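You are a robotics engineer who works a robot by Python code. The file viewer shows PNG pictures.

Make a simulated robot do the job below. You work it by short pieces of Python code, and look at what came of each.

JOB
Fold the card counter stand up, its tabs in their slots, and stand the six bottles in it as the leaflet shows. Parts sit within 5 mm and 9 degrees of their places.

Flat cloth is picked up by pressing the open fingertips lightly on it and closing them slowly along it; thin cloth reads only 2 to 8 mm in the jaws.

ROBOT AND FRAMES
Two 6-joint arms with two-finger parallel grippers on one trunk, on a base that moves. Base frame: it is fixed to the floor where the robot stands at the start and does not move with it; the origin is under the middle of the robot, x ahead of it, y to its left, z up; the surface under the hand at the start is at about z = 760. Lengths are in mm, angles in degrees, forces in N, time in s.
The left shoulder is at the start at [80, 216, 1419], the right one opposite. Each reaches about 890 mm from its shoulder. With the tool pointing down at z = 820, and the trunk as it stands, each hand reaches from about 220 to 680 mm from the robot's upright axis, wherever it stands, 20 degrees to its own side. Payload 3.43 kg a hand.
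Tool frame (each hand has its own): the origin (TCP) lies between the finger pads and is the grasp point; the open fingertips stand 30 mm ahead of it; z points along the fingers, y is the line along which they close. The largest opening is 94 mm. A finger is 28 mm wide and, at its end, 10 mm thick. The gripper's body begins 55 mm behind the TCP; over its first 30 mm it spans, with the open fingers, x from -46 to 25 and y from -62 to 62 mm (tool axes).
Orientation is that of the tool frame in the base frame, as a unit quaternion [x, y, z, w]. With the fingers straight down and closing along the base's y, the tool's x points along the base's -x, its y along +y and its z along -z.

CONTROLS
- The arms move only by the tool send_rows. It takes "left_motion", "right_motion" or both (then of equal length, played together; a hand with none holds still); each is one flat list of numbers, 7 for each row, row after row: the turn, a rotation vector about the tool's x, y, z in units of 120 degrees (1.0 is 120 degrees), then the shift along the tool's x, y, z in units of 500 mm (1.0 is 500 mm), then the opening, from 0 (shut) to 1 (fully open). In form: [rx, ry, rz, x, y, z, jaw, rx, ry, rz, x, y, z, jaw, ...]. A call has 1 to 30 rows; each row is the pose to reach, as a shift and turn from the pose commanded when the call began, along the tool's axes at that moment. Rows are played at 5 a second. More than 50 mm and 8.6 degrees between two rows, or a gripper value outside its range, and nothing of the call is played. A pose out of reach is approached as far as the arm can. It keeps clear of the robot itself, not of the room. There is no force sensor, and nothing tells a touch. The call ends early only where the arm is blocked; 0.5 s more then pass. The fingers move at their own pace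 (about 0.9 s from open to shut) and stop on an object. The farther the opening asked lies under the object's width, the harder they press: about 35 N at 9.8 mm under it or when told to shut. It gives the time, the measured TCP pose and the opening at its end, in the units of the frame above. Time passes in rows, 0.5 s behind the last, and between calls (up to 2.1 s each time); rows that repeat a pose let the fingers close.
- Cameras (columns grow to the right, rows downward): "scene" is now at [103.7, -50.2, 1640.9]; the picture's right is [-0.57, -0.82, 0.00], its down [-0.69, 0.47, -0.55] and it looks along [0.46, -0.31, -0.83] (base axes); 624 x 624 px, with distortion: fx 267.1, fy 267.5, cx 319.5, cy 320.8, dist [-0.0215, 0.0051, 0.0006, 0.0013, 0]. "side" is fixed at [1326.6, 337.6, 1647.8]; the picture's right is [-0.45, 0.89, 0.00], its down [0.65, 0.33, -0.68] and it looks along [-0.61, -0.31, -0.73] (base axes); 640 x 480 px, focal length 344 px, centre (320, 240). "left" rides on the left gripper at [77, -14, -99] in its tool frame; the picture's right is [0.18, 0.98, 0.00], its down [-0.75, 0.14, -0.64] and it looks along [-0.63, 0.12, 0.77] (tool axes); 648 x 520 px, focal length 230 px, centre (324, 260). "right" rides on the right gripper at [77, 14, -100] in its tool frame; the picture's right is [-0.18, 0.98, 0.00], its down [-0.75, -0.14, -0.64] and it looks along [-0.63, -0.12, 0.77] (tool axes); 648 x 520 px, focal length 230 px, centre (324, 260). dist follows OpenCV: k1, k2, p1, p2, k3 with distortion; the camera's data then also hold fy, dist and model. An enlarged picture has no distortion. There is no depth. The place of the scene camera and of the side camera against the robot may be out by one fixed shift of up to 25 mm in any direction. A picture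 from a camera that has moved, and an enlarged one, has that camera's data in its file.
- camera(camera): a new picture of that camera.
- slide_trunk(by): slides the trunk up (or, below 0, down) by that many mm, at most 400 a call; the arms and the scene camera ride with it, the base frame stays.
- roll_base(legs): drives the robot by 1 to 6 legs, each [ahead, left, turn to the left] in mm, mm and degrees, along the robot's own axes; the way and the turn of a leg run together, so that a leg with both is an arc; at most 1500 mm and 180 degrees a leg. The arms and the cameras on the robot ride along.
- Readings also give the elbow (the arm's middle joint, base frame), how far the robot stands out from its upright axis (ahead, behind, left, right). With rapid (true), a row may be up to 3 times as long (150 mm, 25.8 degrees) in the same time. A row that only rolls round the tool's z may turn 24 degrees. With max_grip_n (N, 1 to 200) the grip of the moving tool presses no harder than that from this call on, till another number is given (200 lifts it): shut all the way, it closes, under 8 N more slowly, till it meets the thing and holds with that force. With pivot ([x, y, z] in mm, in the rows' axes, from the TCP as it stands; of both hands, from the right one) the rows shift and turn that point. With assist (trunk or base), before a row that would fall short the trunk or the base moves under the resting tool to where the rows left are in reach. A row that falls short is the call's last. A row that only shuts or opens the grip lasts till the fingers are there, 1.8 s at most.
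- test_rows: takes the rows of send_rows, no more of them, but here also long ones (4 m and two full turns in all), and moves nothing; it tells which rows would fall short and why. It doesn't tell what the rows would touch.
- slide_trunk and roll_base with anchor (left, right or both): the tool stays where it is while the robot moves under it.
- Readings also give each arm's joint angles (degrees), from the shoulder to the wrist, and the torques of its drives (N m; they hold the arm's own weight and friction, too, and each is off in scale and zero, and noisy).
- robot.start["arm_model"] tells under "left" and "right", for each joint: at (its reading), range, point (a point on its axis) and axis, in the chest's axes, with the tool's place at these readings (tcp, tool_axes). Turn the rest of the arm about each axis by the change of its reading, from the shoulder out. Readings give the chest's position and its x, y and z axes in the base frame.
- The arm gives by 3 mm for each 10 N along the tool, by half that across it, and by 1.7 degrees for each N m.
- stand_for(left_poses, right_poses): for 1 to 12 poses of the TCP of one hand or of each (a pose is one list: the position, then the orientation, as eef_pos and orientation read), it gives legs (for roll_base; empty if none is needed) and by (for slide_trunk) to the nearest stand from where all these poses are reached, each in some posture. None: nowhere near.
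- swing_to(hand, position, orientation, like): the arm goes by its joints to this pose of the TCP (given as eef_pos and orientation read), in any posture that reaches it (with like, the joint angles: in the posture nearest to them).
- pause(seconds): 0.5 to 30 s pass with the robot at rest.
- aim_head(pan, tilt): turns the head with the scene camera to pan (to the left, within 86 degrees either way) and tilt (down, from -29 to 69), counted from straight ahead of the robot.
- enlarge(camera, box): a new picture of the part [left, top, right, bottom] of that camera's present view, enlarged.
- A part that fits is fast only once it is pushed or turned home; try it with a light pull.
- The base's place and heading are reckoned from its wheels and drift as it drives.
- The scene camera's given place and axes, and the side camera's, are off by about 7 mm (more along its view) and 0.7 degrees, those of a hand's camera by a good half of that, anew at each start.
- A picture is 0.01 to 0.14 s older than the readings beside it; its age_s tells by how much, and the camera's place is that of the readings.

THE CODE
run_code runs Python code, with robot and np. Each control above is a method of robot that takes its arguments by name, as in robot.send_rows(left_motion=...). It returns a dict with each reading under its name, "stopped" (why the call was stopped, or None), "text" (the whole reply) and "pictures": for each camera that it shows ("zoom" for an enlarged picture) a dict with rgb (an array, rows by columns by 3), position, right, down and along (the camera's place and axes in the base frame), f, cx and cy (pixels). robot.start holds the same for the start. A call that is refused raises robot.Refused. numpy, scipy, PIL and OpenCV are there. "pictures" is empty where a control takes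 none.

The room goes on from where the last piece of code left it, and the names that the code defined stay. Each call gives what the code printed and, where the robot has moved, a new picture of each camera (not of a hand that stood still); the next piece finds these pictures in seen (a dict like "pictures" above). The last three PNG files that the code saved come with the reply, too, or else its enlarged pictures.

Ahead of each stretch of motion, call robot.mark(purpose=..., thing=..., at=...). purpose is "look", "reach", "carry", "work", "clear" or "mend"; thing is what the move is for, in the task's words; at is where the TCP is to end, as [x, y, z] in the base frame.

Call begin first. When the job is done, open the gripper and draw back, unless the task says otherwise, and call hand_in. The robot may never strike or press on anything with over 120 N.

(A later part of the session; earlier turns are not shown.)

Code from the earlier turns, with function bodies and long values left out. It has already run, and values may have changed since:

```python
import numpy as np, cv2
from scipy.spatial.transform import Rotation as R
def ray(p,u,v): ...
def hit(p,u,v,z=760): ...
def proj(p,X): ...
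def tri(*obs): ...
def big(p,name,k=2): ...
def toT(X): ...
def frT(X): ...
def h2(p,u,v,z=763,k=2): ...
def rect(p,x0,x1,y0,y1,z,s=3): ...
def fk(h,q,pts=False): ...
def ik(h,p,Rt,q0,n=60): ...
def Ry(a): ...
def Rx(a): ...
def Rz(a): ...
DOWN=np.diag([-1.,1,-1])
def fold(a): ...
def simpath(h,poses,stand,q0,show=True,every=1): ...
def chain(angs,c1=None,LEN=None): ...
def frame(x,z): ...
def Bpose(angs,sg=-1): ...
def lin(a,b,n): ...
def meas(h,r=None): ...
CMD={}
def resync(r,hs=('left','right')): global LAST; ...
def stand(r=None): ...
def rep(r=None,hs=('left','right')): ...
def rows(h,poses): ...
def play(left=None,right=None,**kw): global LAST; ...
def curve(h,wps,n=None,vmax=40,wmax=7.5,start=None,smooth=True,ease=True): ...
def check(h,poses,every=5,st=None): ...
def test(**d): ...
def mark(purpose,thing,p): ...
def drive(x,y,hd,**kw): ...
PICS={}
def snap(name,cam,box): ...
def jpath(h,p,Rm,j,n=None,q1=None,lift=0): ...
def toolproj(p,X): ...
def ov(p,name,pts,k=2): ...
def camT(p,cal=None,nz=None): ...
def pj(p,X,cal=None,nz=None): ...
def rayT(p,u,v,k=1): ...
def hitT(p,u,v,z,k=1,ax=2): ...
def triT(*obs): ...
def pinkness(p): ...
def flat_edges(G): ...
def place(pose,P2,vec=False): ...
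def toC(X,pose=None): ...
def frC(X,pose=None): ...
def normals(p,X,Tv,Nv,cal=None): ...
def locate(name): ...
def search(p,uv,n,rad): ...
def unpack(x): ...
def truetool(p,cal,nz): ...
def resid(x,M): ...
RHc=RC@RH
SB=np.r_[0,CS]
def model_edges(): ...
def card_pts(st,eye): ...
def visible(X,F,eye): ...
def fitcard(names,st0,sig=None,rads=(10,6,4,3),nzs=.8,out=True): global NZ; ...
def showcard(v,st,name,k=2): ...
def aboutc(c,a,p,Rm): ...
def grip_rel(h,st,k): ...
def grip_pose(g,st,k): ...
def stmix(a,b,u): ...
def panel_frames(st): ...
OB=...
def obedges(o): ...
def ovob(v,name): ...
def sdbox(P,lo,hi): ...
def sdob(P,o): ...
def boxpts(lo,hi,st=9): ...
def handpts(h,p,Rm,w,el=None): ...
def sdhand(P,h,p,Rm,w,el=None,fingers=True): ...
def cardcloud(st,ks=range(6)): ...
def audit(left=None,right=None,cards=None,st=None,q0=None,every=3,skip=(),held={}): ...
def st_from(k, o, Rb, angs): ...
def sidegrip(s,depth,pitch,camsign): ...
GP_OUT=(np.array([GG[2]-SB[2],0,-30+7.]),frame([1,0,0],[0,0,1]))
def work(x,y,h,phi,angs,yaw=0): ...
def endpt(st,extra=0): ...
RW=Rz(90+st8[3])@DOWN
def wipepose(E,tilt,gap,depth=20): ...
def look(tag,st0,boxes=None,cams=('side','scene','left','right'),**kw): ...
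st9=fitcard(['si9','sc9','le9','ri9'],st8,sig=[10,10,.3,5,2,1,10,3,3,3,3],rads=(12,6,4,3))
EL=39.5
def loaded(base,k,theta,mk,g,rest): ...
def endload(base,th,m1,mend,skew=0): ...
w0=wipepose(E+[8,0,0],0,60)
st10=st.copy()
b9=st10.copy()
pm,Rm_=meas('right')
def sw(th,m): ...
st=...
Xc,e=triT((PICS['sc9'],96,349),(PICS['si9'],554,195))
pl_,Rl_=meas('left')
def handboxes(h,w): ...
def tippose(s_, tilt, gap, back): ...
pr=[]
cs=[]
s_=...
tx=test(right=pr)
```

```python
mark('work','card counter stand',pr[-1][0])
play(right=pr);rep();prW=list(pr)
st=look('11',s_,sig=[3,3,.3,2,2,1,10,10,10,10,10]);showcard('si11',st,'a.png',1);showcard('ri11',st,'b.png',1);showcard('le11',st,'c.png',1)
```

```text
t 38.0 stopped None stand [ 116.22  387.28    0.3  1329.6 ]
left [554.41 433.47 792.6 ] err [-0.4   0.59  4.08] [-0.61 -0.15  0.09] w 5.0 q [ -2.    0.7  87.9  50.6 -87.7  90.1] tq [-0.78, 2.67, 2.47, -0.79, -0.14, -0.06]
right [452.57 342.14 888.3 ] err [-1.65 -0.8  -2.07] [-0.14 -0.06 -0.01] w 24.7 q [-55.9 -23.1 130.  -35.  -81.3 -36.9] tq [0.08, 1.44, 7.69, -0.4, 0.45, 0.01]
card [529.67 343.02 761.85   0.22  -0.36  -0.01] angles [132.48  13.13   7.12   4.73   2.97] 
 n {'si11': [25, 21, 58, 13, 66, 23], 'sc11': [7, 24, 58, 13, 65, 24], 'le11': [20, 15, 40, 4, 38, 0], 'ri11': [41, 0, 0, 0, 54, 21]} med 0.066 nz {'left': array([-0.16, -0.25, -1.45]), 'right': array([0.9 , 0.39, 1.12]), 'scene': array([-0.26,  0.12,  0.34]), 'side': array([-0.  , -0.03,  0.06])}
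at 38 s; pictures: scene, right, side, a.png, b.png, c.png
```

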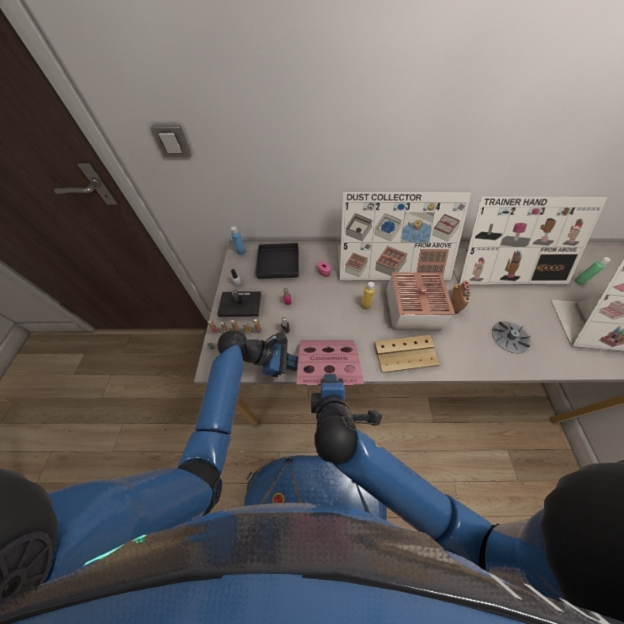

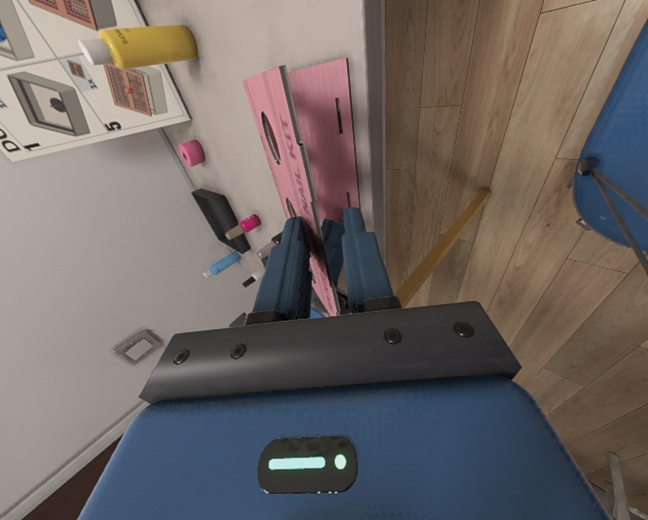

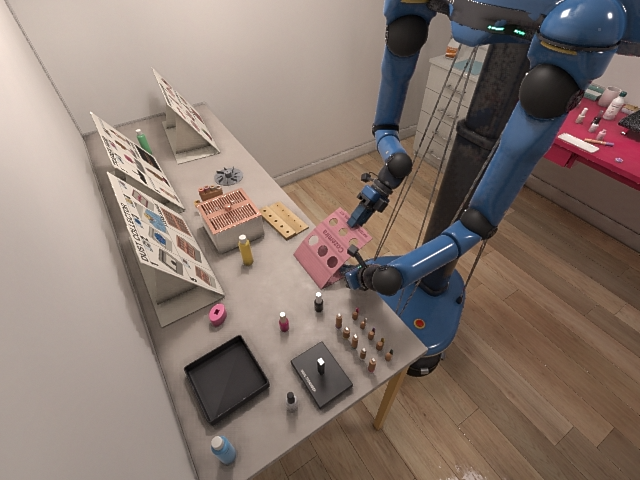

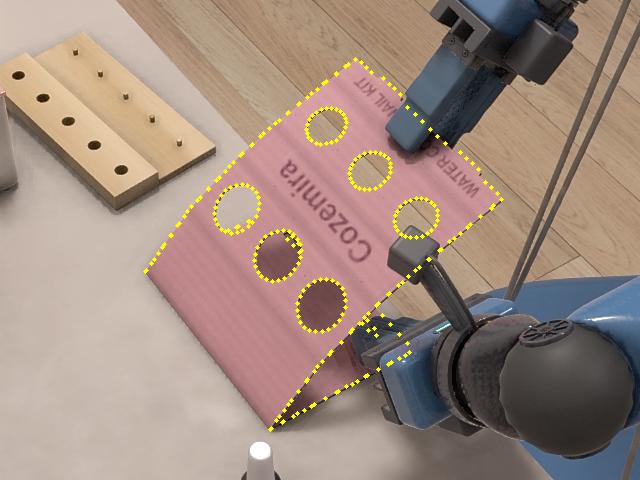

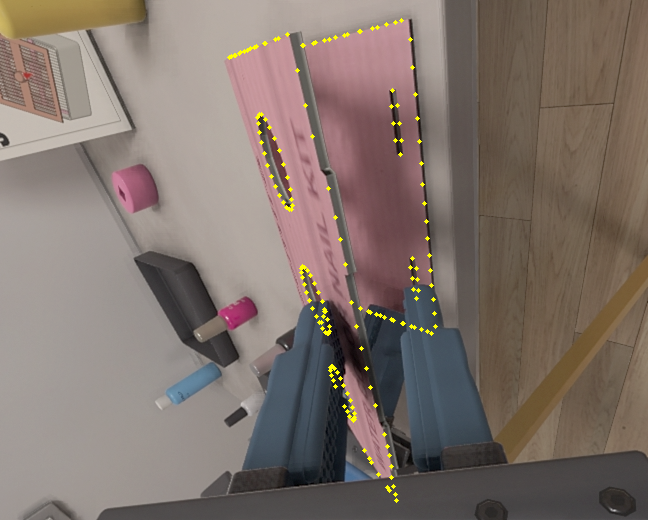

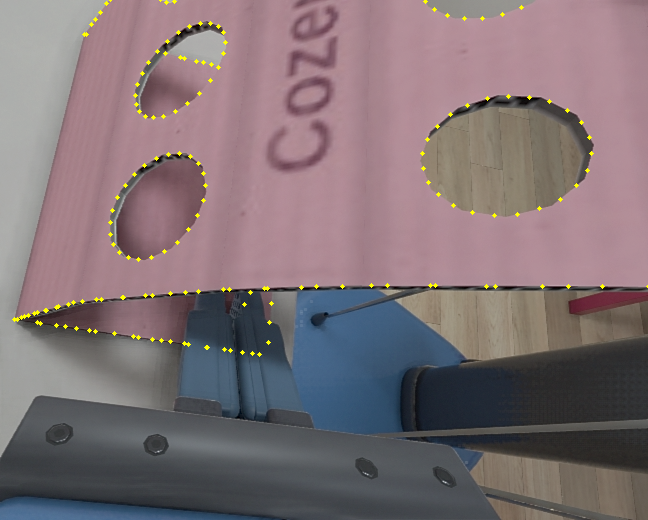

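```python
st11=st.copy();pr=[];cs=[]
for th,m,tl,gap in[(128,.9,41,25),(122,.75,37,25),(115,.6,33,25),(108,.45,30,25),(101,.28,28,27),(95,.13,27,30),(91,.03,27,34),(89,0,27,36)]:
    s_=sw(th,m);rel=s_[6:].sum()-90-tl
    pr.append(tippose(s_,tl,gap,19) if rel>0 else wipepose(endpt(s_),tl,gap,19));cs.append(s_)
audit(None,pr,cs,every=2,skip=('table',));tx=test(right=pr);print(tx)
if tx.startswith('every'):
    mark('work','card counter stand',pr[-1][0])
    play(right=pr);rep()
    st=look('12',s_,sig=[3,3,.3,2,2,1,10,10,10,10,10]);showcard('si12',st,'a.png',1);showcard('ri12',st,'b.png',1);showcard('le12',st,'c.png',1)
```

```text
0 | l q[-2, 1, 87, 50, -87, 90] e0 nails 31 card 0:-3,2:23 | r q[-52, -20, 132, -31, -85, -43] e0 wood 181 card 5:0,4:4 | hh 99 c-black 52
 2 | l q[-2, 1, 87, 50, -87, 90] e0 nails 31 card 0:-3,4:11 | r q[-40, -8, 134, -21, -99, -59] e0 wood 197 card 5:0,4:4 | hh 83 c-black 52
 4 | l q[-2, 1, 87, 50, -87, 90] e0 nails 31 card 0:-3,4:23 | r q[-31, 6, 127, -15, -108, -67] e0 black 187 card 5:-1,4:6 | hh 84 c-black 52
 6 | l q[-2, 1, 87, 50, -87, 90] e0 nails 31 card 0:-3,2:52 | r q[-27, 13, 119, -13, -108, -70] e0 black 174 card 5:-1,4:11 | hh 90 c-black 52
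 7 | l q[-2, 1, 87, 50, -87, 90] e0 nails 31 card 0:-3,2:54 | r q[-26, 14, 118, -12, -107, -70] e0 black 170 card 5:-1,4:12 | hh 93 c-black 51
every row is in reach
t 40.5 stopped None stand [ 116.48  387.43    0.3  1329.6 ]
left [554.64 433.48 792.6 ] err [-0.17  0.61  4.08] [-0.61 -0.15  0.09] w 5.0 q [ -2.    0.7  87.9  50.6 -87.7  90.1] tq [0.08, 3.51, 2.47, -0.86, -0.05, -0.11]
right [635.16 345.24 990.  ] err [-0.01  1.59  0.32] [ 0.08 -0.15 -0.18] w 38.8 q [ -26.5   14.2  117.9  -12.4 -107.2  -69.8] tq [-0.52, 12.03, 7.5, -0.29, 0.47, 0.05]
card [529.68 343.29 762.     0.22  -0.21  -0.01] angles [87.34  1.48  2.86  0.62  2.96] 
 n {'si12': [46, 12, 46, 1, 44, 18], 'sc12': [39, 11, 44, 7, 31, 4], 'le12': [65, 14, 21, 0, 0, 0], 'ri12': [72, 24, 75, 7, 92, 22]} med 0.076 nz {'left': array([ 0.01, -0.06, -1.12]), 'right': array([ 0.31,  0.28, -0.62]), 'scene': array([-0.14,  0.18, -0.16]), 'side': array([-0.02, -0.05,  0.12])}
at 40 s; pictures: scene, right, side, a.png, b.png, c.png
```

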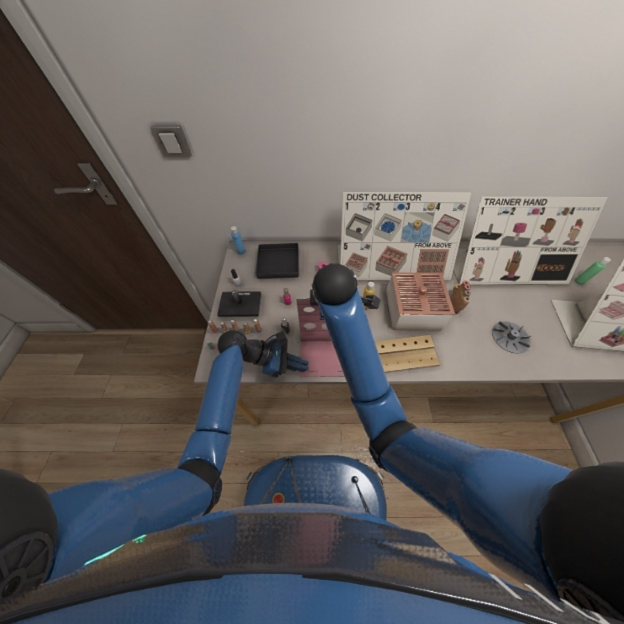

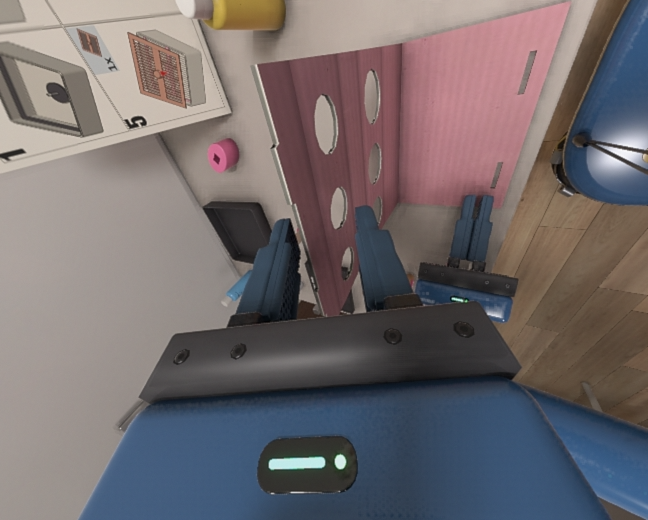

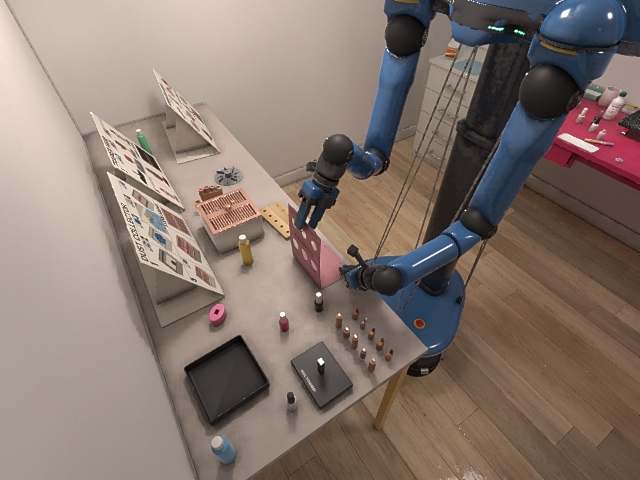

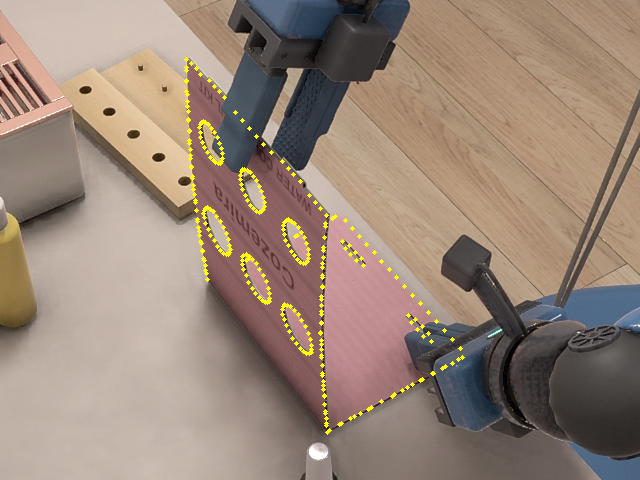

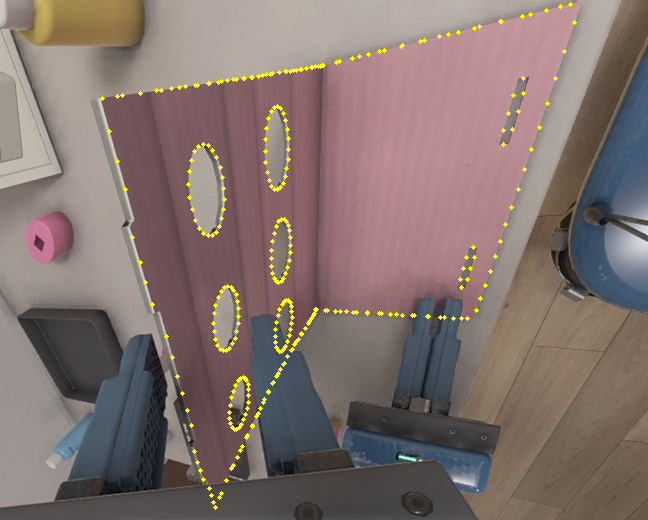

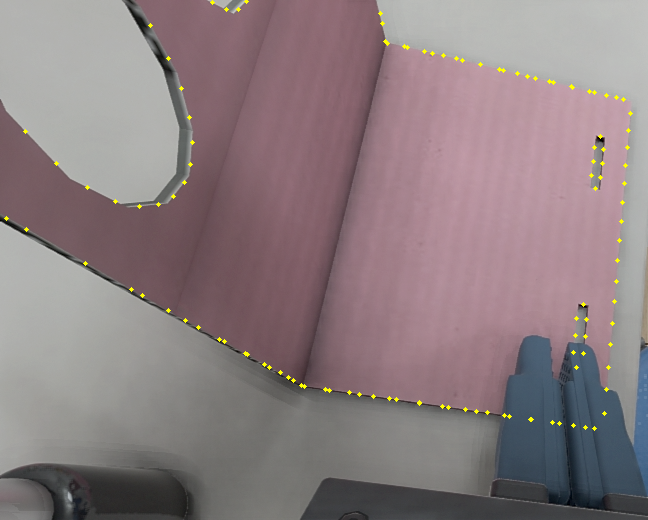

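```python
st12=st.copy();pm,Rm_=meas('right');print('end in tool',Rm_.T@(endpt(st12)-pm))
def backgrip(dl=1,hl=4.2,pitch=40):
    a=np.radians(pitch);z=np.array([-np.sin(a),-np.cos(a),0]);Rg=frame([1,0,0],z)
    return np.array([hl,84.7-dl,0])+14*Rg[:,0]-30*z,Rg
GBK=backgrip();GF=sidegrip(15.3+14,24,0,1)
A0=list(st12[6:])
C2=[A0,[87,45,3,0,3],[87,90,3,0,3],[75,136,-2,-2,0],[87,90,2,0,2]]
ZP=[(2,0,2),(-8,-15,-8),(-6,-40,-3),(10,-70,10),(70,-100,20),(136,-136,20),(100,-136,90),(92,-128,136),(72,-90,90)]
for zc,phi,xx,hh in((1420,192,590,195),(1440,188,600,195)):
    print('----',zc,phi)
    cs=[work(xx,330,hh,phi+d,a) for a,d in zip(C2,(0,6,12,18,0))]
    Q=audit([(*grip_pose(GBK,c,1),0) for c in cs],[(*grip_pose(GP_OUT,c,2),.87) for c in cs],cs,st=(117,387,.3,zc),q0={'left':[5,10,0,80,70,-70,0],'right':[-20,20,0,80,0,-100,20]},every=1)
    cs=[work(xx,330,hh,phi,[87,90,*a]) for a in ZP]
    Q=audit([(*grip_pose(GF,c,5),0) for c in cs],[(*grip_pose(GP_OUT,c,2),.87) for c in cs],cs,st=(117,387,.3,zc),q0=Q,every=1)
```

```text
end in tool [  1.48 -12.1    9.77]
---- 1420 192
 0 | l q[-4, -3, 79, 111, -51, -33] e0 black 88 card 1:-1,0:3 | r q[-24, 7, 111, -5, -107, 23] e0 black 165 card 2:-4,3:12 | hh 39 c-black 56
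 1 | l q[-3, -4, 93, 69, -52, 34] e0 black 108 card 1:-1,0:3 | r q[-26, 4, 114, -8, -101, 24] e0 black 166 card 2:-4,3:12 | hh 39 c-table 65
 2 | l q[-3, 3, 94, 51, -77, 79] e0 black 107 card 1:-1,0:3 | r q[-28, 0, 116, -11, -95, 25] e0 black 167 card 2:-4,3:12 | hh 30 c-wood 95
 3 | l q[-3, 15, 81, 52, -102, 108] e0 black 112 card 1:-1,2:0 | r q[-29, -3, 118, -14, -88, 27] e0 black 168 card 2:-4,1:3 | hh 16 c-black 126
 4 | l q[-3, 7, 90, 50, -85, 88] e0 black 102 card 1:-1,0:3 | r q[-24, 7, 111, -5, -107, 23] e0 black 165 card 2:-4,3:12 | hh 30 c-black 102
 0 | l q[5, -11, 82, 88, -95, -35] e0 table 117 card 5:-1,4:13 | r q[-24, 7, 111, -5, -107, 23] e0 black 165 card 2:-4,3:12 | hh 115 c-black 102
 1 | l q[5, -14, 94, 89, -95, 9] e0 table 157 card 5:-1,4:13 | r q[-24, 7, 111, -5, -107, 23] e0 black 165 card 2:-4,3:12 | hh 77 c-black 102
 2 | l q[5, -13, 98, 90, -95, 32] e0 table 184 card 5:-1,4:13 | r q[-24, 7, 111, -5, -107, 23] e0 black 165 card 2:-4,3:12 | hh 48 c-black 102
 3 | l q[4, -11, 97, 90, -95, 33] e0 table 183 card 5:-1,4:13 | r q[-24, 7, 111, -5, -107, 23] e0 black 165 card 2:-4,3:12 | hh 46 c-black 102
 4 | l q[4, -8, 81, 89, -94, -18] e0 table 121 card 5:-1,4:13 | r q[-24, 7, 111, -5, -107, 23] e0 black 165 card 2:-4,3:12 | hh 83 c-black 102
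 5 | l q[4, 0, 68, 88, -94, -54] e0 nails 87 card 5:-1,0:11 | r q[-24, 7, 111, -5, -107, 23] e0 black 165 card 2:-4,3:3 | hh 61 c-black 102
 6 | l q[4, 0, 70, 89, -94, -86] e0 table 65 card 5:-1,4:13 | r q[-24, 7, 111, -5, -107, 23] e0 black 165 card 2:-4,3:10 | hh 53 c-black 102
 7 | l q[4, 3, 66, 89, -94, -133] e0 nails 33 card 5:-1,4:1 | r q[-24, 7, 111, -5, -107, 23] e0 black 165 card 2:-4,3:11 | hh 43 c-black 102
 8 | l q[4, 0, 66, 88, -94, -108] e0 table 32 card 5:-1,0:3 | r q[-24, 7, 111, -5, -107, 23] e0 black 165 card 2:-4,3:12 | hh 74 c-black 102
---- 1440 188
 0 | l q[-3, 0, 73, 110, -51, -31] e0 black 82 card 1:-1,0:3 | r q[-23, 10, 104, -3, -106, 22] e0 black 159 card 2:-4,3:12 | hh 39 c-black 54
 1 | l q[-3, -2, 88, 69, -52, 35] e0 black 102 card 1:-1,0:3 | r q[-24, 6, 107, -6, -101, 23] e0 black 160 card 2:-4,3:12 | hh 39 c-table 63
 2 | l q[-3, 6, 87, 51, -77, 79] e0 black 102 card 1:-1,0:3 | r q[-26, 3, 110, -9, -95, 24] e0 black 162 card 2:-4,3:12 | hh 30 c-black 98
 3 | l q[-3, 18, 71, 52, -101, 107] e0 black 106 card 1:-1,2:0 | r q[-27, -1, 112, -12, -88, 26] e0 black 163 card 2:-4,1:3 | hh 16 c-black 121
 4 | l q[-3, 10, 82, 50, -84, 87] e0 black 97 card 1:-1,0:3 | r q[-23, 10, 104, -3, -106, 22] e0 black 159 card 2:-4,3:12 | hh 30 c-black 97
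 0 | l q[5, -9, 79, 88, -95, -33] e0 table 124 card 5:-1,4:13 | r q[-23, 10, 104, -3, -106, 22] e0 black 159 card 2:-4,3:12 | hh 115 c-black 97
 1 | l q[5, -12, 90, 89, -95, 11] e0 table 164 card 5:-1,4:13 | r q[-23, 10, 104, -3, -106, 22] e0 black 159 card 2:-4,3:12 | hh 77 c-black 97
 2 | l q[4, -11, 94, 89, -95, 34] e0 nails 191 card 5:-1,4:13 | r q[-23, 10, 104, -3, -106, 22] e0 black 159 card 2:-4,3:12 | hh 48 c-black 97
 3 | l q[4, -9, 92, 89, -94, 35] e0 nails 186 card 5:-1,4:13 | r q[-23, 10, 104, -3, -106, 22] e0 black 159 card 2:-4,3:12 | hh 46 c-black 97
 4 | l q[4, -5, 77, 89, -94, -17] e0 table 128 card 5:-1,4:13 | r q[-23, 10, 104, -3, -106, 22] e0 black 159 card 2:-4,3:12 | hh 83 c-black 97
 5 | l q[4, 3, 62, 88, -94, -53] e0 nails 88 card 5:-1,0:11 | r q[-23, 10, 104, -3, -106, 22] e0 black 159 card 2:-4,3:3 | hh 61 c-black 97
 6 | l q[4, 2, 64, 88, -94, -85] e0 table 72 card 5:-1,4:13 | r q[-23, 10, 104, -3, -106, 22] e0 black 159 card 2:-4,3:10 | hh 53 c-black 97
 7 | l q[3, 6, 59, 88, -93, -133] e0 nails 33 card 5:-1,4:1 | r q[-23, 10, 104, -3, -106, 22] e0 black 159 card 2:-4,3:11 | hh 43 c-black 97
 8 | l q[4, 2, 60, 88, -94, -108] e0 table 39 card 5:-1,0:3 | r q[-23, 10, 104, -3, -106, 22] e0 black 159 card 2:-4,3:12 | hh 74 c-black 97
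at 40 s; pictures: none, as the robot has not moved
```

```python
mark('clear','card counter stand',CMD['right'][0]+[0,0,100])
r=robot.slide_trunk(by=100);LAST=r
for h in CMD: CMD[h]=(CMD[h][0]+[0,0,100],CMD[h][1])
rep()
st=look('13',st12,sig=[3,3,.3,2,2,1,10,10,10,10,10],rads=(10,6,4,3));st13=st.copy()
sg=st13.copy();sg[0]-=33
pg,Rg=grip_pose(GBK,sg,1);print(pg,R.from_matrix(Rg@RHc.T).as_rotvec(degrees=True))
pl=curve('left',[(pg-55*Rg[:,2]+[-8,0,10],Rg,.85),(pg-30*Rg[:,2],Rg,.85),(pg,Rg,.85)],vmax=22)
PHI=190;wk=work(595,335,195,PHI,list(st13[6:]))
pp,Rp=grip_pose(GP_OUT,wk,2)
pr=curve('right',[(np.array([610,335,1085.]),fold(20)@DOWN,1)],wmax=8.2)
audit(pl,pr,[st13],every=1,skip=('table',));print(test(left=pl),test(right=pr))
```

```text
t 42.2 stopped None stand [ 118.17  385.75    0.3  1429.1 ]
left [554.1  432.82 889.4 ] err [-0.71 -0.06  0.88] [-0.18  0.2  -0.2 ] w 5.0 q [ -2.3   0.7  87.6  50.2 -87.4  90.2] tq [0.03, 5.85, 5.02, 0.81, -0.18, -0.03]
right [ 637.39  344.23 1087.1 ] err [ 2.21  0.58 -2.58] [ 0.08 -0.15 -0.18] w 35.9 q [ -26.5   14.2  117.8  -12.4 -107.1  -69.8] tq [0.42, 13.15, 6.7, -0.34, 0.38, -0.01]
card [529.61 343.44 761.97   0.25  -0.21  -0.02] angles [87.33  1.57  2.68  0.69  3.24] 
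 n {'si13': [61, 12, 45, 1, 42, 23], 'sc13': [46, 12, 54, 7, 44, 10], 'le13': [56, 22, 85, 7, 34, 0], 'ri13': [80, 24, 92, 14, 88, 17]} med 0.074 nz {'left': array([ 0.61, -0.04, -2.01]), 'right': array([ 0.88, -0.39, -1.55]), 'scene': array([-0.47,  0.22,  0.34]), 'side': array([-0.06,  0.02,  0.09])}
[619.31 441.67 795.64] [-0.03  2.89  0.06]
 0 | l q[0, 3, 85, 50, -89, 88] e0 black 91 card 4:56,5:61 | r q[-27, 14, 118, -13, -108, -66] e0 yellow 246 card 5:65,4:91 | hh 101 c-black 50
 1 | l q[3, 6, 79, 50, -90, 85] e0 black 62 card 2:39,3:40 | r q[-27, 14, 118, -13, -108, -59] e0 yellow 244 card 5:65,4:91 | hh 116 c-black 50
 2 | l q[4, 9, 73, 50, -89, 82] e0 black 36 card 2:22,3:30 | r q[-27, 14, 118, -13, -109, -52] e0 yellow 243 card 5:66,4:92 | hh 127 c-black 50
 3 | l q[5, 12, 67, 50, -88, 80] e0 black 18 card 2:21,1:29 | r q[-27, 14, 118, -13, -110, -45] e0 yellow 241 card 5:67,4:92 | hh 134 c-black 50
 4 | l q[5, 14, 61, 50, -86, 78] e0 black 7 card 2:22,1:23 | r q[-27, 14, 118, -13, -110, -37] e0 yellow 240 card 5:67,4:93 | hh 138 c-black 50 !!
 5 | l q[4, 17, 54, 50, -83, 76] e0 black 1 card 1:13,2:15 | r q[-27, 14, 118, -13, -111, -30] e0 yellow 239 card 5:68,4:93 | hh 137 c-black 50 !!
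 6 | l q[2, 19, 49, 51, -79, 74] e0 black -2 card 1:6,2:16 | r q[-27, 14, 118, -13, -112, -23] e0 yellow 238 card 5:68,4:94 | hh 135 c-black 50 !!
 7 | l q[0, 20, 45, 52, -76, 72] e0 black -2 card 1:6,0:10 | r q[-27, 14, 119, -12, -112, -16] e0 yellow 238 card 5:69,4:95 | hh 134 c-black 50 !!
 8 | l q[-1, 20, 43, 53, -75, 72] e0 black -2 card 0:5,1:6 | r q[-26, 14, 119, -12, -113, -9] e0 yellow 238 card 5:69,4:95 | hh 132 c-black 50 !!
 9 | l q[-1, 20, 43, 53, -75, 72] e0 black -2 card 0:5,1:6 | r q[-26, 14, 119, -11, -114, -2] e0 yellow 237 card 5:70,4:96 | hh 132 c-black 50 !!
10 | l q[-1, 20, 43, 53, -75, 72] e0 black -2 card 0:5,1:6 | r q[-26, 14, 119, -11, -114, 5] e0 yellow 236 card 5:70,4:97 | hh 131 c-black 50 !!
11 | l q[-1, 20, 43, 53, -75, 72] e0 black -2 card 0:5,1:6 | r q[-26, 14, 119, -10, -115, 12] e0 yellow 236 card 5:71,4:97 | hh 130 c-black 50 !!
12 | l q[-1, 20, 43, 53, -75, 72] e0 black -2 card 0:5,1:6 | r q[-26, 14, 120, -10, -115, 18] e0 yellow 237 card 5:72,4:98 | hh 128 c-black 50 !!
13 | l q[-1, 20, 43, 53, -75, 72] e0 black -2 card 0:5,1:6 | r q[-25, 14, 120, -9, -115, 20] e0 yellow 237 card 5:72,4:98 | hh 128 c-black 50 !!
every row is in reach every row is in reach
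at 42 s; pictures: scene, right, left, side, 152_zoom.png, 154_zoom.png, 156_zoom.png
```

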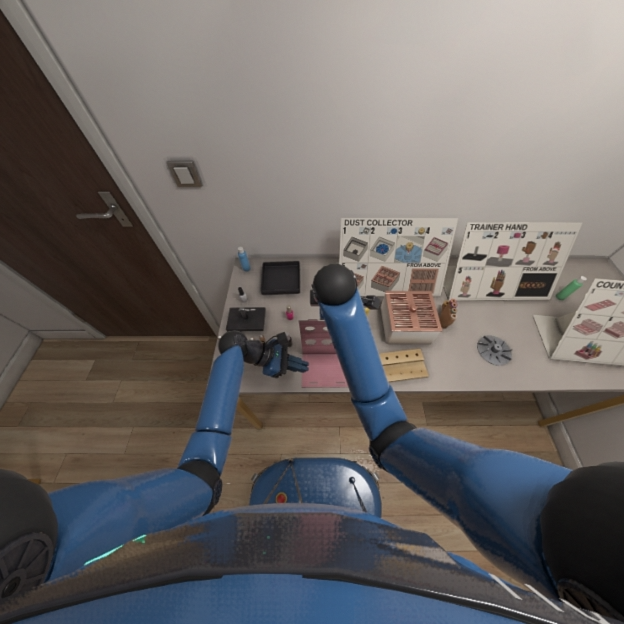

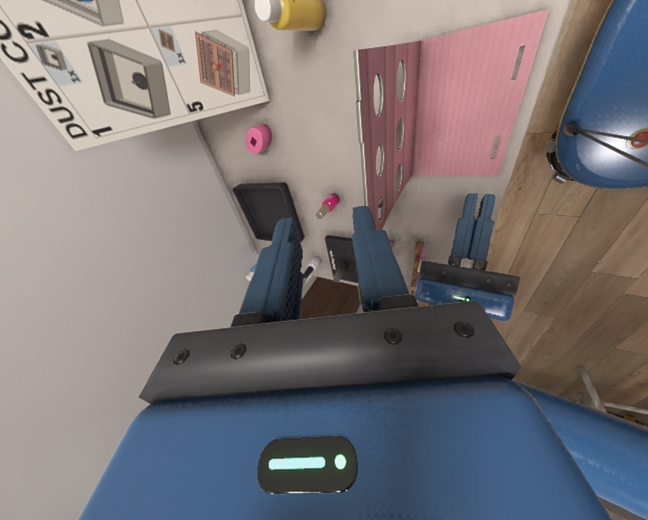

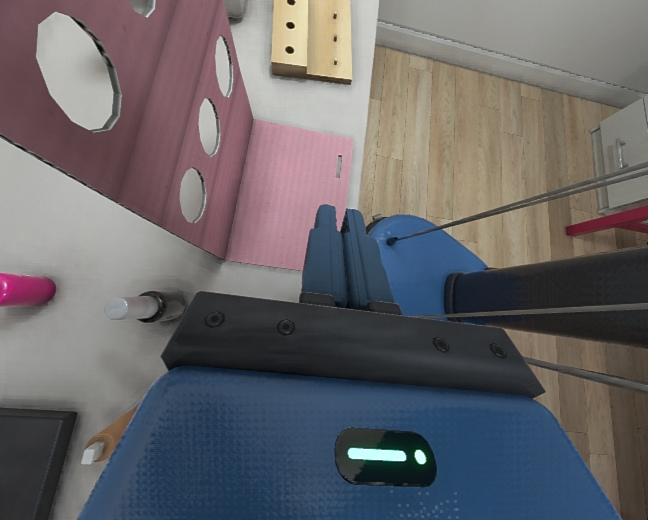

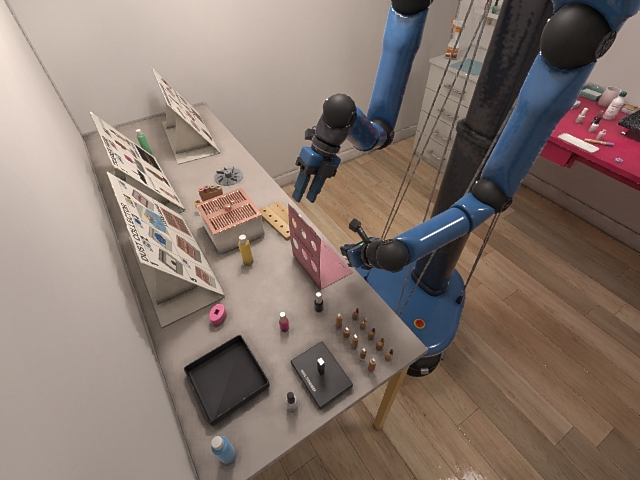

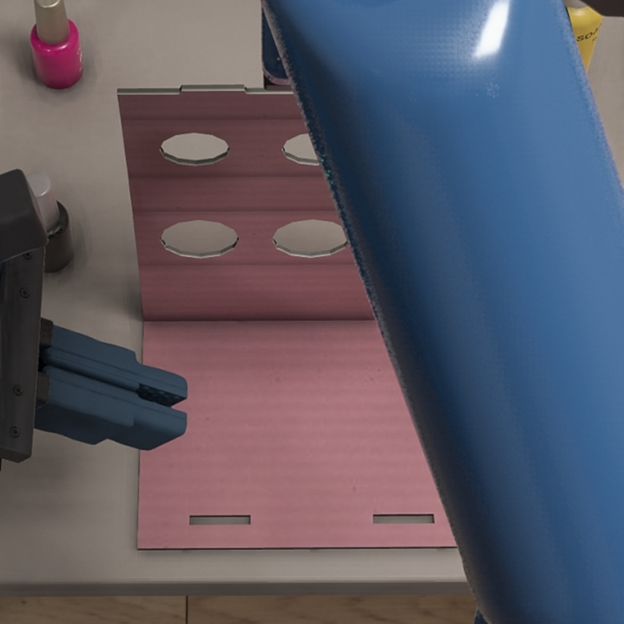

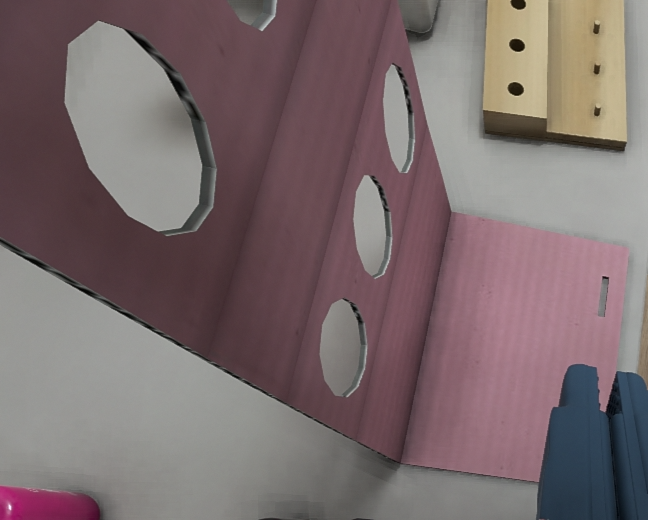

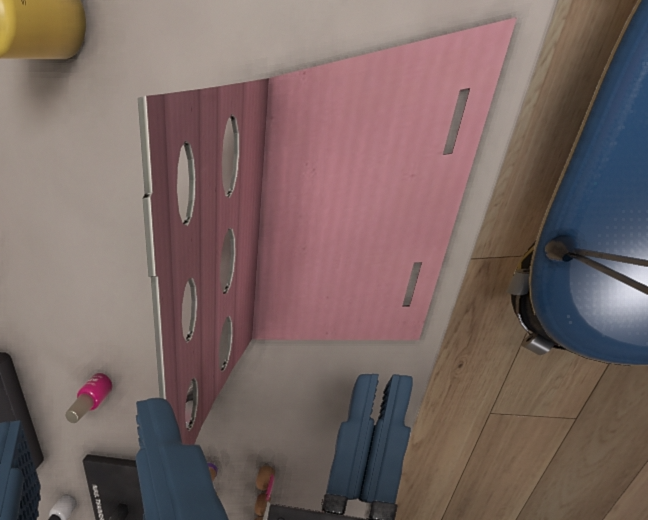

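```python
OB['black']=('c',691,481,14.5,45);OB['blackcap']=('c',691,481,9,75)
pg0,Rg=grip_pose(GBK,st13,1);far=Rg[:,1]*np.sign(Rg[0,1])
tipc=pg0+30*Rg[:,2]+far*6.5   # far fingertip, 5 mm behind the wall
Re=Rz(7)@Ry(-4)@Rg;fe=Re[:,1]*np.sign(Re[0,1]);pe=tipc-30*Re[:,2]-fe*40+[0,0,2.5]
CMD['left']=(CMD['left'][0]+[-.3,0,0],CMD['left'][1])
pl=curve('left',[(pe-55*Re[:,2]+[-8,0,10],Re,.85),(pe-30*Re[:,2],Re,.85),(pe,Re,.85)],vmax=22)
pr=curve('right',[(np.array([610,335,1083.]),fold(24)@DOWN,1)],wmax=8.2)
pg=pg0+[-33,0,.8]
cl=curve('left',[(pg,Rg,.85)],n=6,start=(pe,Re,.85),ease=False);cl=[(p,Rm,j) for (p,Rm,_),j in zip(cl,(.7,.55,.4,.27,.14,.06))]
audit(pl+cl,pr,[st13],every=1,skip=('table',));print(test(left=pl),test(right=pr))
```

```text
0 | l q[0, 2, 86, 50, -87, 88] e0 nails 94 card 4:58,5:63 | r q[-27, 14, 118, -12, -107, -66] e0 yellow 246 card 5:65,4:91 | hh 102 c-black 50
 1 | l q[2, 3, 82, 50, -87, 86] e0 blackcap 72 card 2:43,3:44 | r q[-27, 14, 118, -13, -108, -59] e0 yellow 244 card 5:65,4:91 | hh 115 c-black 50
 2 | l q[4, 5, 78, 50, -85, 84] e0 blackcap 49 card 2:26,3:33 | r q[-27, 14, 119, -13, -108, -52] e0 yellow 243 card 5:66,4:91 | hh 125 c-black 50
 3 | l q[4, 6, 74, 51, -82, 83] e0 blackcap 33 card 2:22,1:30 | r q[-27, 13, 119, -13, -108, -44] e0 yellow 241 card 5:66,4:92 | hh 131 c-black 50
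 4 | l q[4, 7, 70, 51, -79, 81] e0 black 22 card 2:21,1:23 | r q[-27, 13, 119, -13, -109, -37] e0 yellow 240 card 5:66,4:92 | hh 133 c-black 50
 5 | l q[3, 9, 65, 52, -76, 79] e0 black 12 card 1:9,2:11 | r q[-27, 13, 119, -13, -109, -30] e0 yellow 239 card 5:67,4:92 | hh 130 c-black 50
 6 | l q[1, 11, 60, 53, -72, 78] e0 black 9 card 1:2,2:12 | r q[-27, 13, 120, -13, -109, -23] e0 yellow 238 card 5:67,4:93 | hh 130 c-black 50
 7 | l q[-1, 12, 56, 54, -70, 77] e0 black 9 card 1:2,0:7 | r q[-27, 13, 120, -12, -110, -16] e0 yellow 237 card 5:68,4:93 | hh 128 c-black 50
 8 | l q[-2, 13, 55, 54, -69, 77] e0 black 10 card 1:2,0:3 | r q[-27, 12, 120, -12, -110, -9] e0 yellow 237 card 5:68,4:94 | hh 127 c-black 50
 9 | l q[-1, 14, 53, 54, -70, 76] e0 black 15 card 1:-4,0:4 | r q[-27, 12, 120, -12, -110, -2] e0 yellow 237 card 5:69,4:94 | hh 126 c-black 50
10 | l q[-1, 15, 51, 54, -71, 75] e0 blackcap 18 card 1:-5,0:4 | r q[-27, 12, 121, -12, -110, 6] e0 yellow 236 card 5:69,4:95 | hh 124 c-black 50
11 | l q[-1, 16, 50, 53, -72, 74] e0 blackcap 16 card 1:0,0:4 | r q[-26, 12, 121, -12, -111, 13] e0 yellow 236 card 5:70,4:95 | hh 124 c-black 50
12 | l q[-1, 18, 48, 53, -73, 74] e0 blackcap 14 card 1:3,0:3 | r q[-26, 12, 121, -11, -111, 18] e0 yellow 236 card 5:70,4:96 | hh 124 c-black 50
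13 | l q[-1, 19, 46, 53, -74, 73] e0 blackcap 12 card 0:3,1:9 | r q[-26, 12, 121, -11, -111, 21] e0 yellow 236 card 5:70,4:96 | hh 125 c-black 50
14 | l q[-1, 20, 43, 53, -75, 72] e0 blackcap 10 card 0:3,1:12 | r q[-26, 12, 121, -11, -111, 21] e0 yellow 236 card 5:70,4:96 | hh 126 c-black 50
every row is in reach every row is in reach
at 42 s; pictures: scene, side
```

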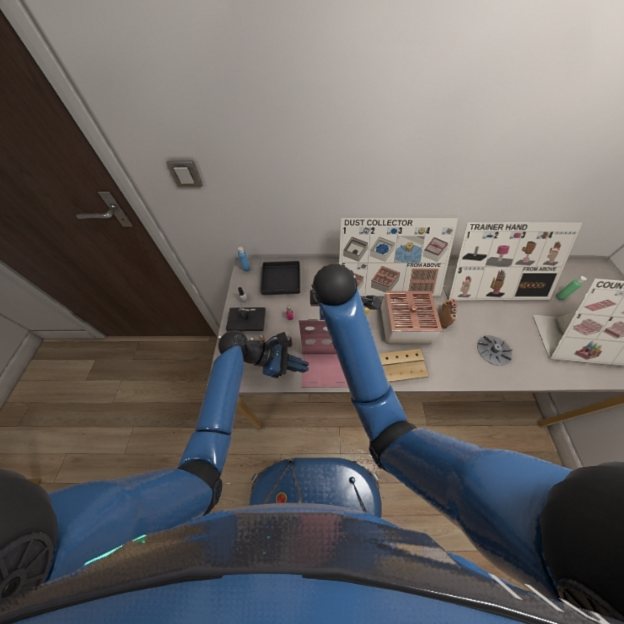

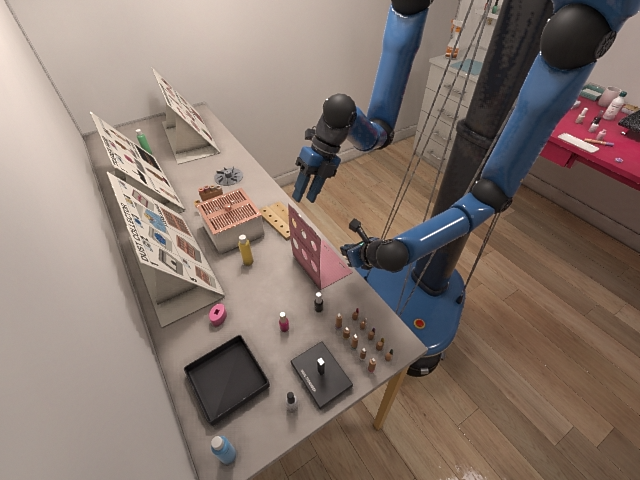

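```python
pe=pe+[2,0,0]
pl=curve('left',[(pe-55*Re[:,2]+[-8,0,10],Re,.85),(pe-30*Re[:,2],Re,.85),(pe,Re,.85)],vmax=17);pl=[(p,Rm,.85) for p,Rm,j in pl]
mark('reach','card counter stand',pe)
play(left=pl,right=pr);rep()
st=look('14',st13,sig=[3,3,.3,2,2,1,10,10,10,10,10],rads=(10,6,4,3));snap('x','side',[275,235,385,318])
```

```text
t 46.0 stopped None stand [ 118.03  385.79    0.3  1429.1 ]
left [617.57 434.22 798.4 ] err [ 0.58 -2.2   1.35] [-0.5   0.19 -0.16] w 79.3 q [ -1.8  13.2  54.4  54.6 -68.9  76.6] tq [-0.82, 8.67, 4.17, 0.73, -0.16, -0.06]
right [ 612.1   336.53 1084.  ] err [2.1  1.53 1.  ] [-0.03 -0.3  -0.22] w 92.7 q [ -26.5   11.7  121.2  -11.5 -110.7   20.8] tq [-0.36, 11.15, 6.76, -0.23, 0.41, -0.04]
card [529.82 343.53 762.     0.24  -0.21   0.01] angles [87.41  1.36  3.02  0.43  3.2 ] 
 n {'si14': [23, 12, 43, 1, 45, 23], 'sc14': [50, 11, 39, 7, 45, 11], 'le14': [65, 8, 42, 2, 0, 0], 'ri14': [19, 24, 89, 14, 89, 27]} med 0.08 nz {'left': array([ 1.36, -0.66, -0.73]), 'right': array([ 0.02,  0.16, -1.08]), 'scene': array([-0.25,  0.26,  0.14]), 'side': array([-0.02, -0.  ,  0.05])}
at 46 s; pictures: scene, right, left, side, 169_zoom.png, 171_zoom.png, 172_zoom.png
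```

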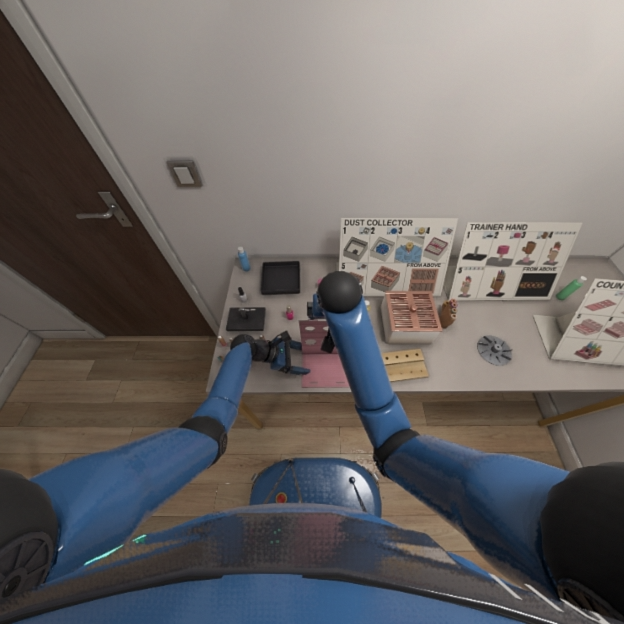

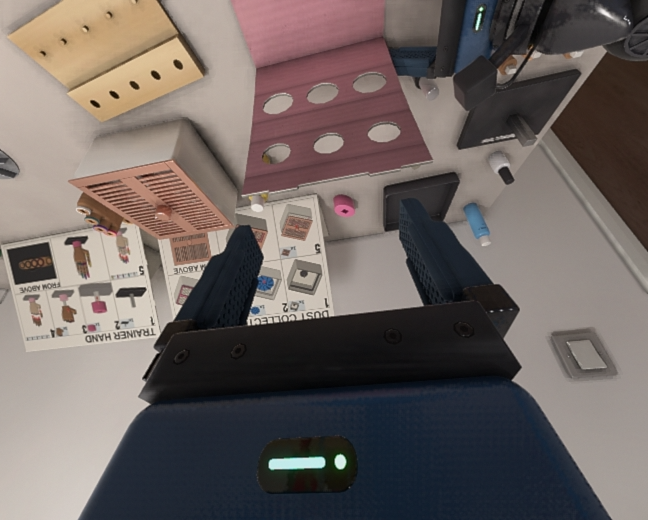

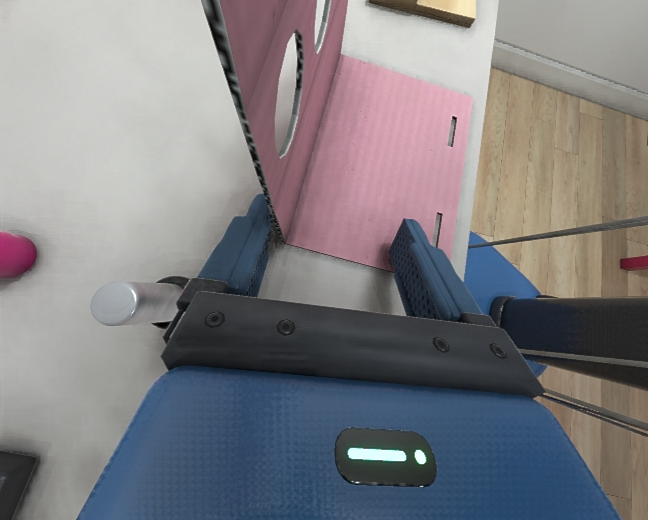

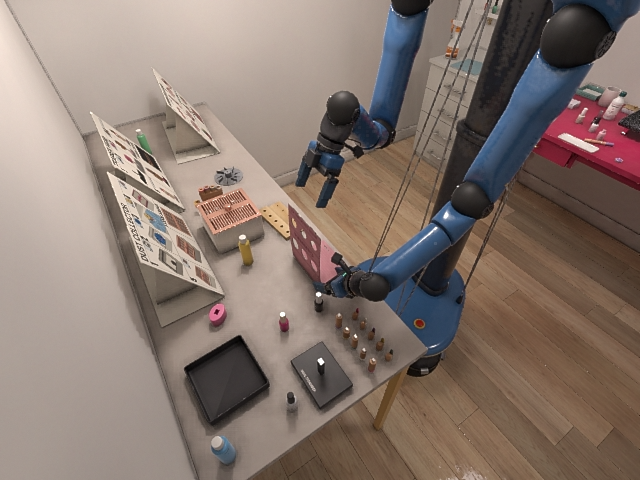

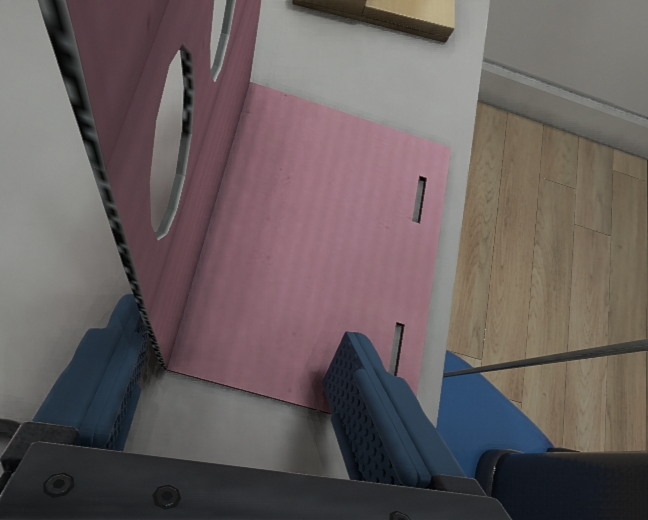

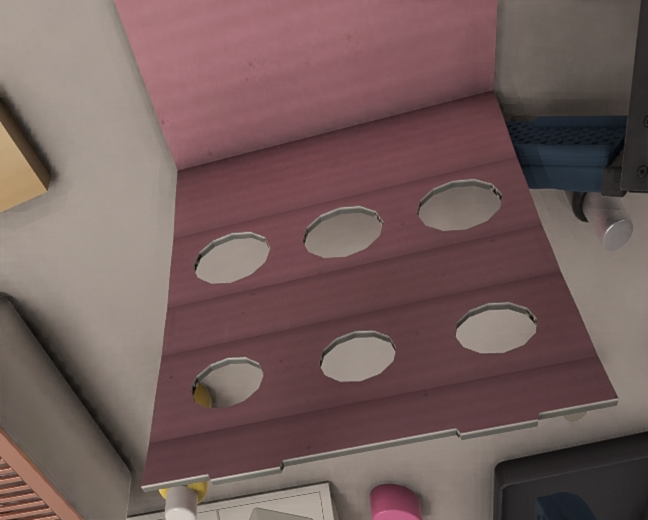

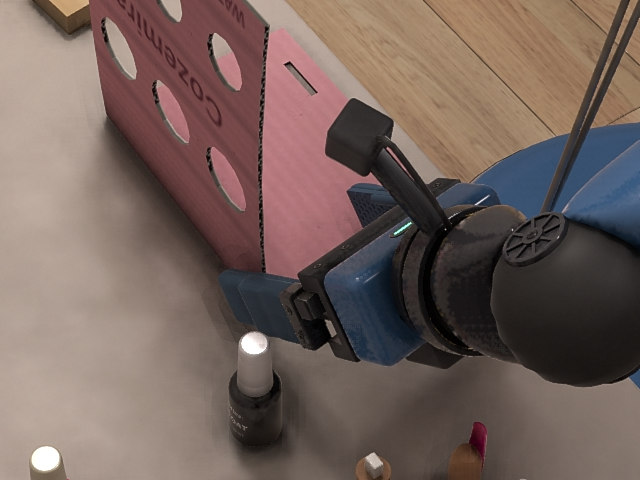

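```python
CMD['left']=(CMD['left'][0]+[1.2,-2.2,.6],R.from_rotvec([-.4,.1,-.1],degrees=True).as_matrix()@CMD['left'][1])
pg=pg0+[-31,0,.8]
cl=curve('left',[(pg,Rg,.85)],n=6,ease=False);cl=[(p,Rm,j) for (p,Rm,_),j in zip(cl,(.72,.58,.45,.33,.22,.13))]+[(pg,Rg,.07),(pg,Rg,0)]
mark('reach','card counter stand',pg)
play(left=cl);rep(hs=['left'])
sg=st13.copy();sg[0]-=31
st=look('15',sg,sig=[10,10,2,5,3,3,10,10,10,10,10]);showcard('si15',st,'a.png',1);showcard('le15',st,'b.png',1)
g=grip_rel('left',st,1);print(g[0],GBK[0],R.from_matrix(g[1]@GBK[1].T).as_rotvec(degrees=True))
```

```text
t 49.3 stopped None stand [ 117.94  385.74    0.3  1429.1 ]
left [619.64 442.52 796.5 ] err [-1.67  0.86  0.06] [0.11 0.23 0.07] w 1.6 q [ -0.7  20.1  44.2  52.4 -75.1  72.7] tq [-0.18, 10.12, 3.47, 0.64, -0.42, 0.0]
card [498.38 341.3  762.96   0.25  -0.28  -0.53] angles [87.18  0.52  1.84  0.39  2.67] 
 n {'si15': [29, 13, 40, 3, 68, 23], 'sc15': [55, 2, 47, 7, 41, 14], 'le15': [46, 2, 38, 5, 0, 0], 'ri15': [6, 13, 87, 14, 91, 29]} med 0.106 nz {'left': array([-0.18,  0.18, -0.86]), 'right': array([ 0.29, -0.1 , -0.89]), 'scene': array([-0.22,  0.15,  0.26]), 'side': array([ 0.02, -0.03,  0.06])}
[ 35.02 100.39   1.59] [34.21 97.68  0.  ] [ 0.11  0.02 -0.6 ]
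at 49 s; pictures: scene, left, side, a.png, b.png
```

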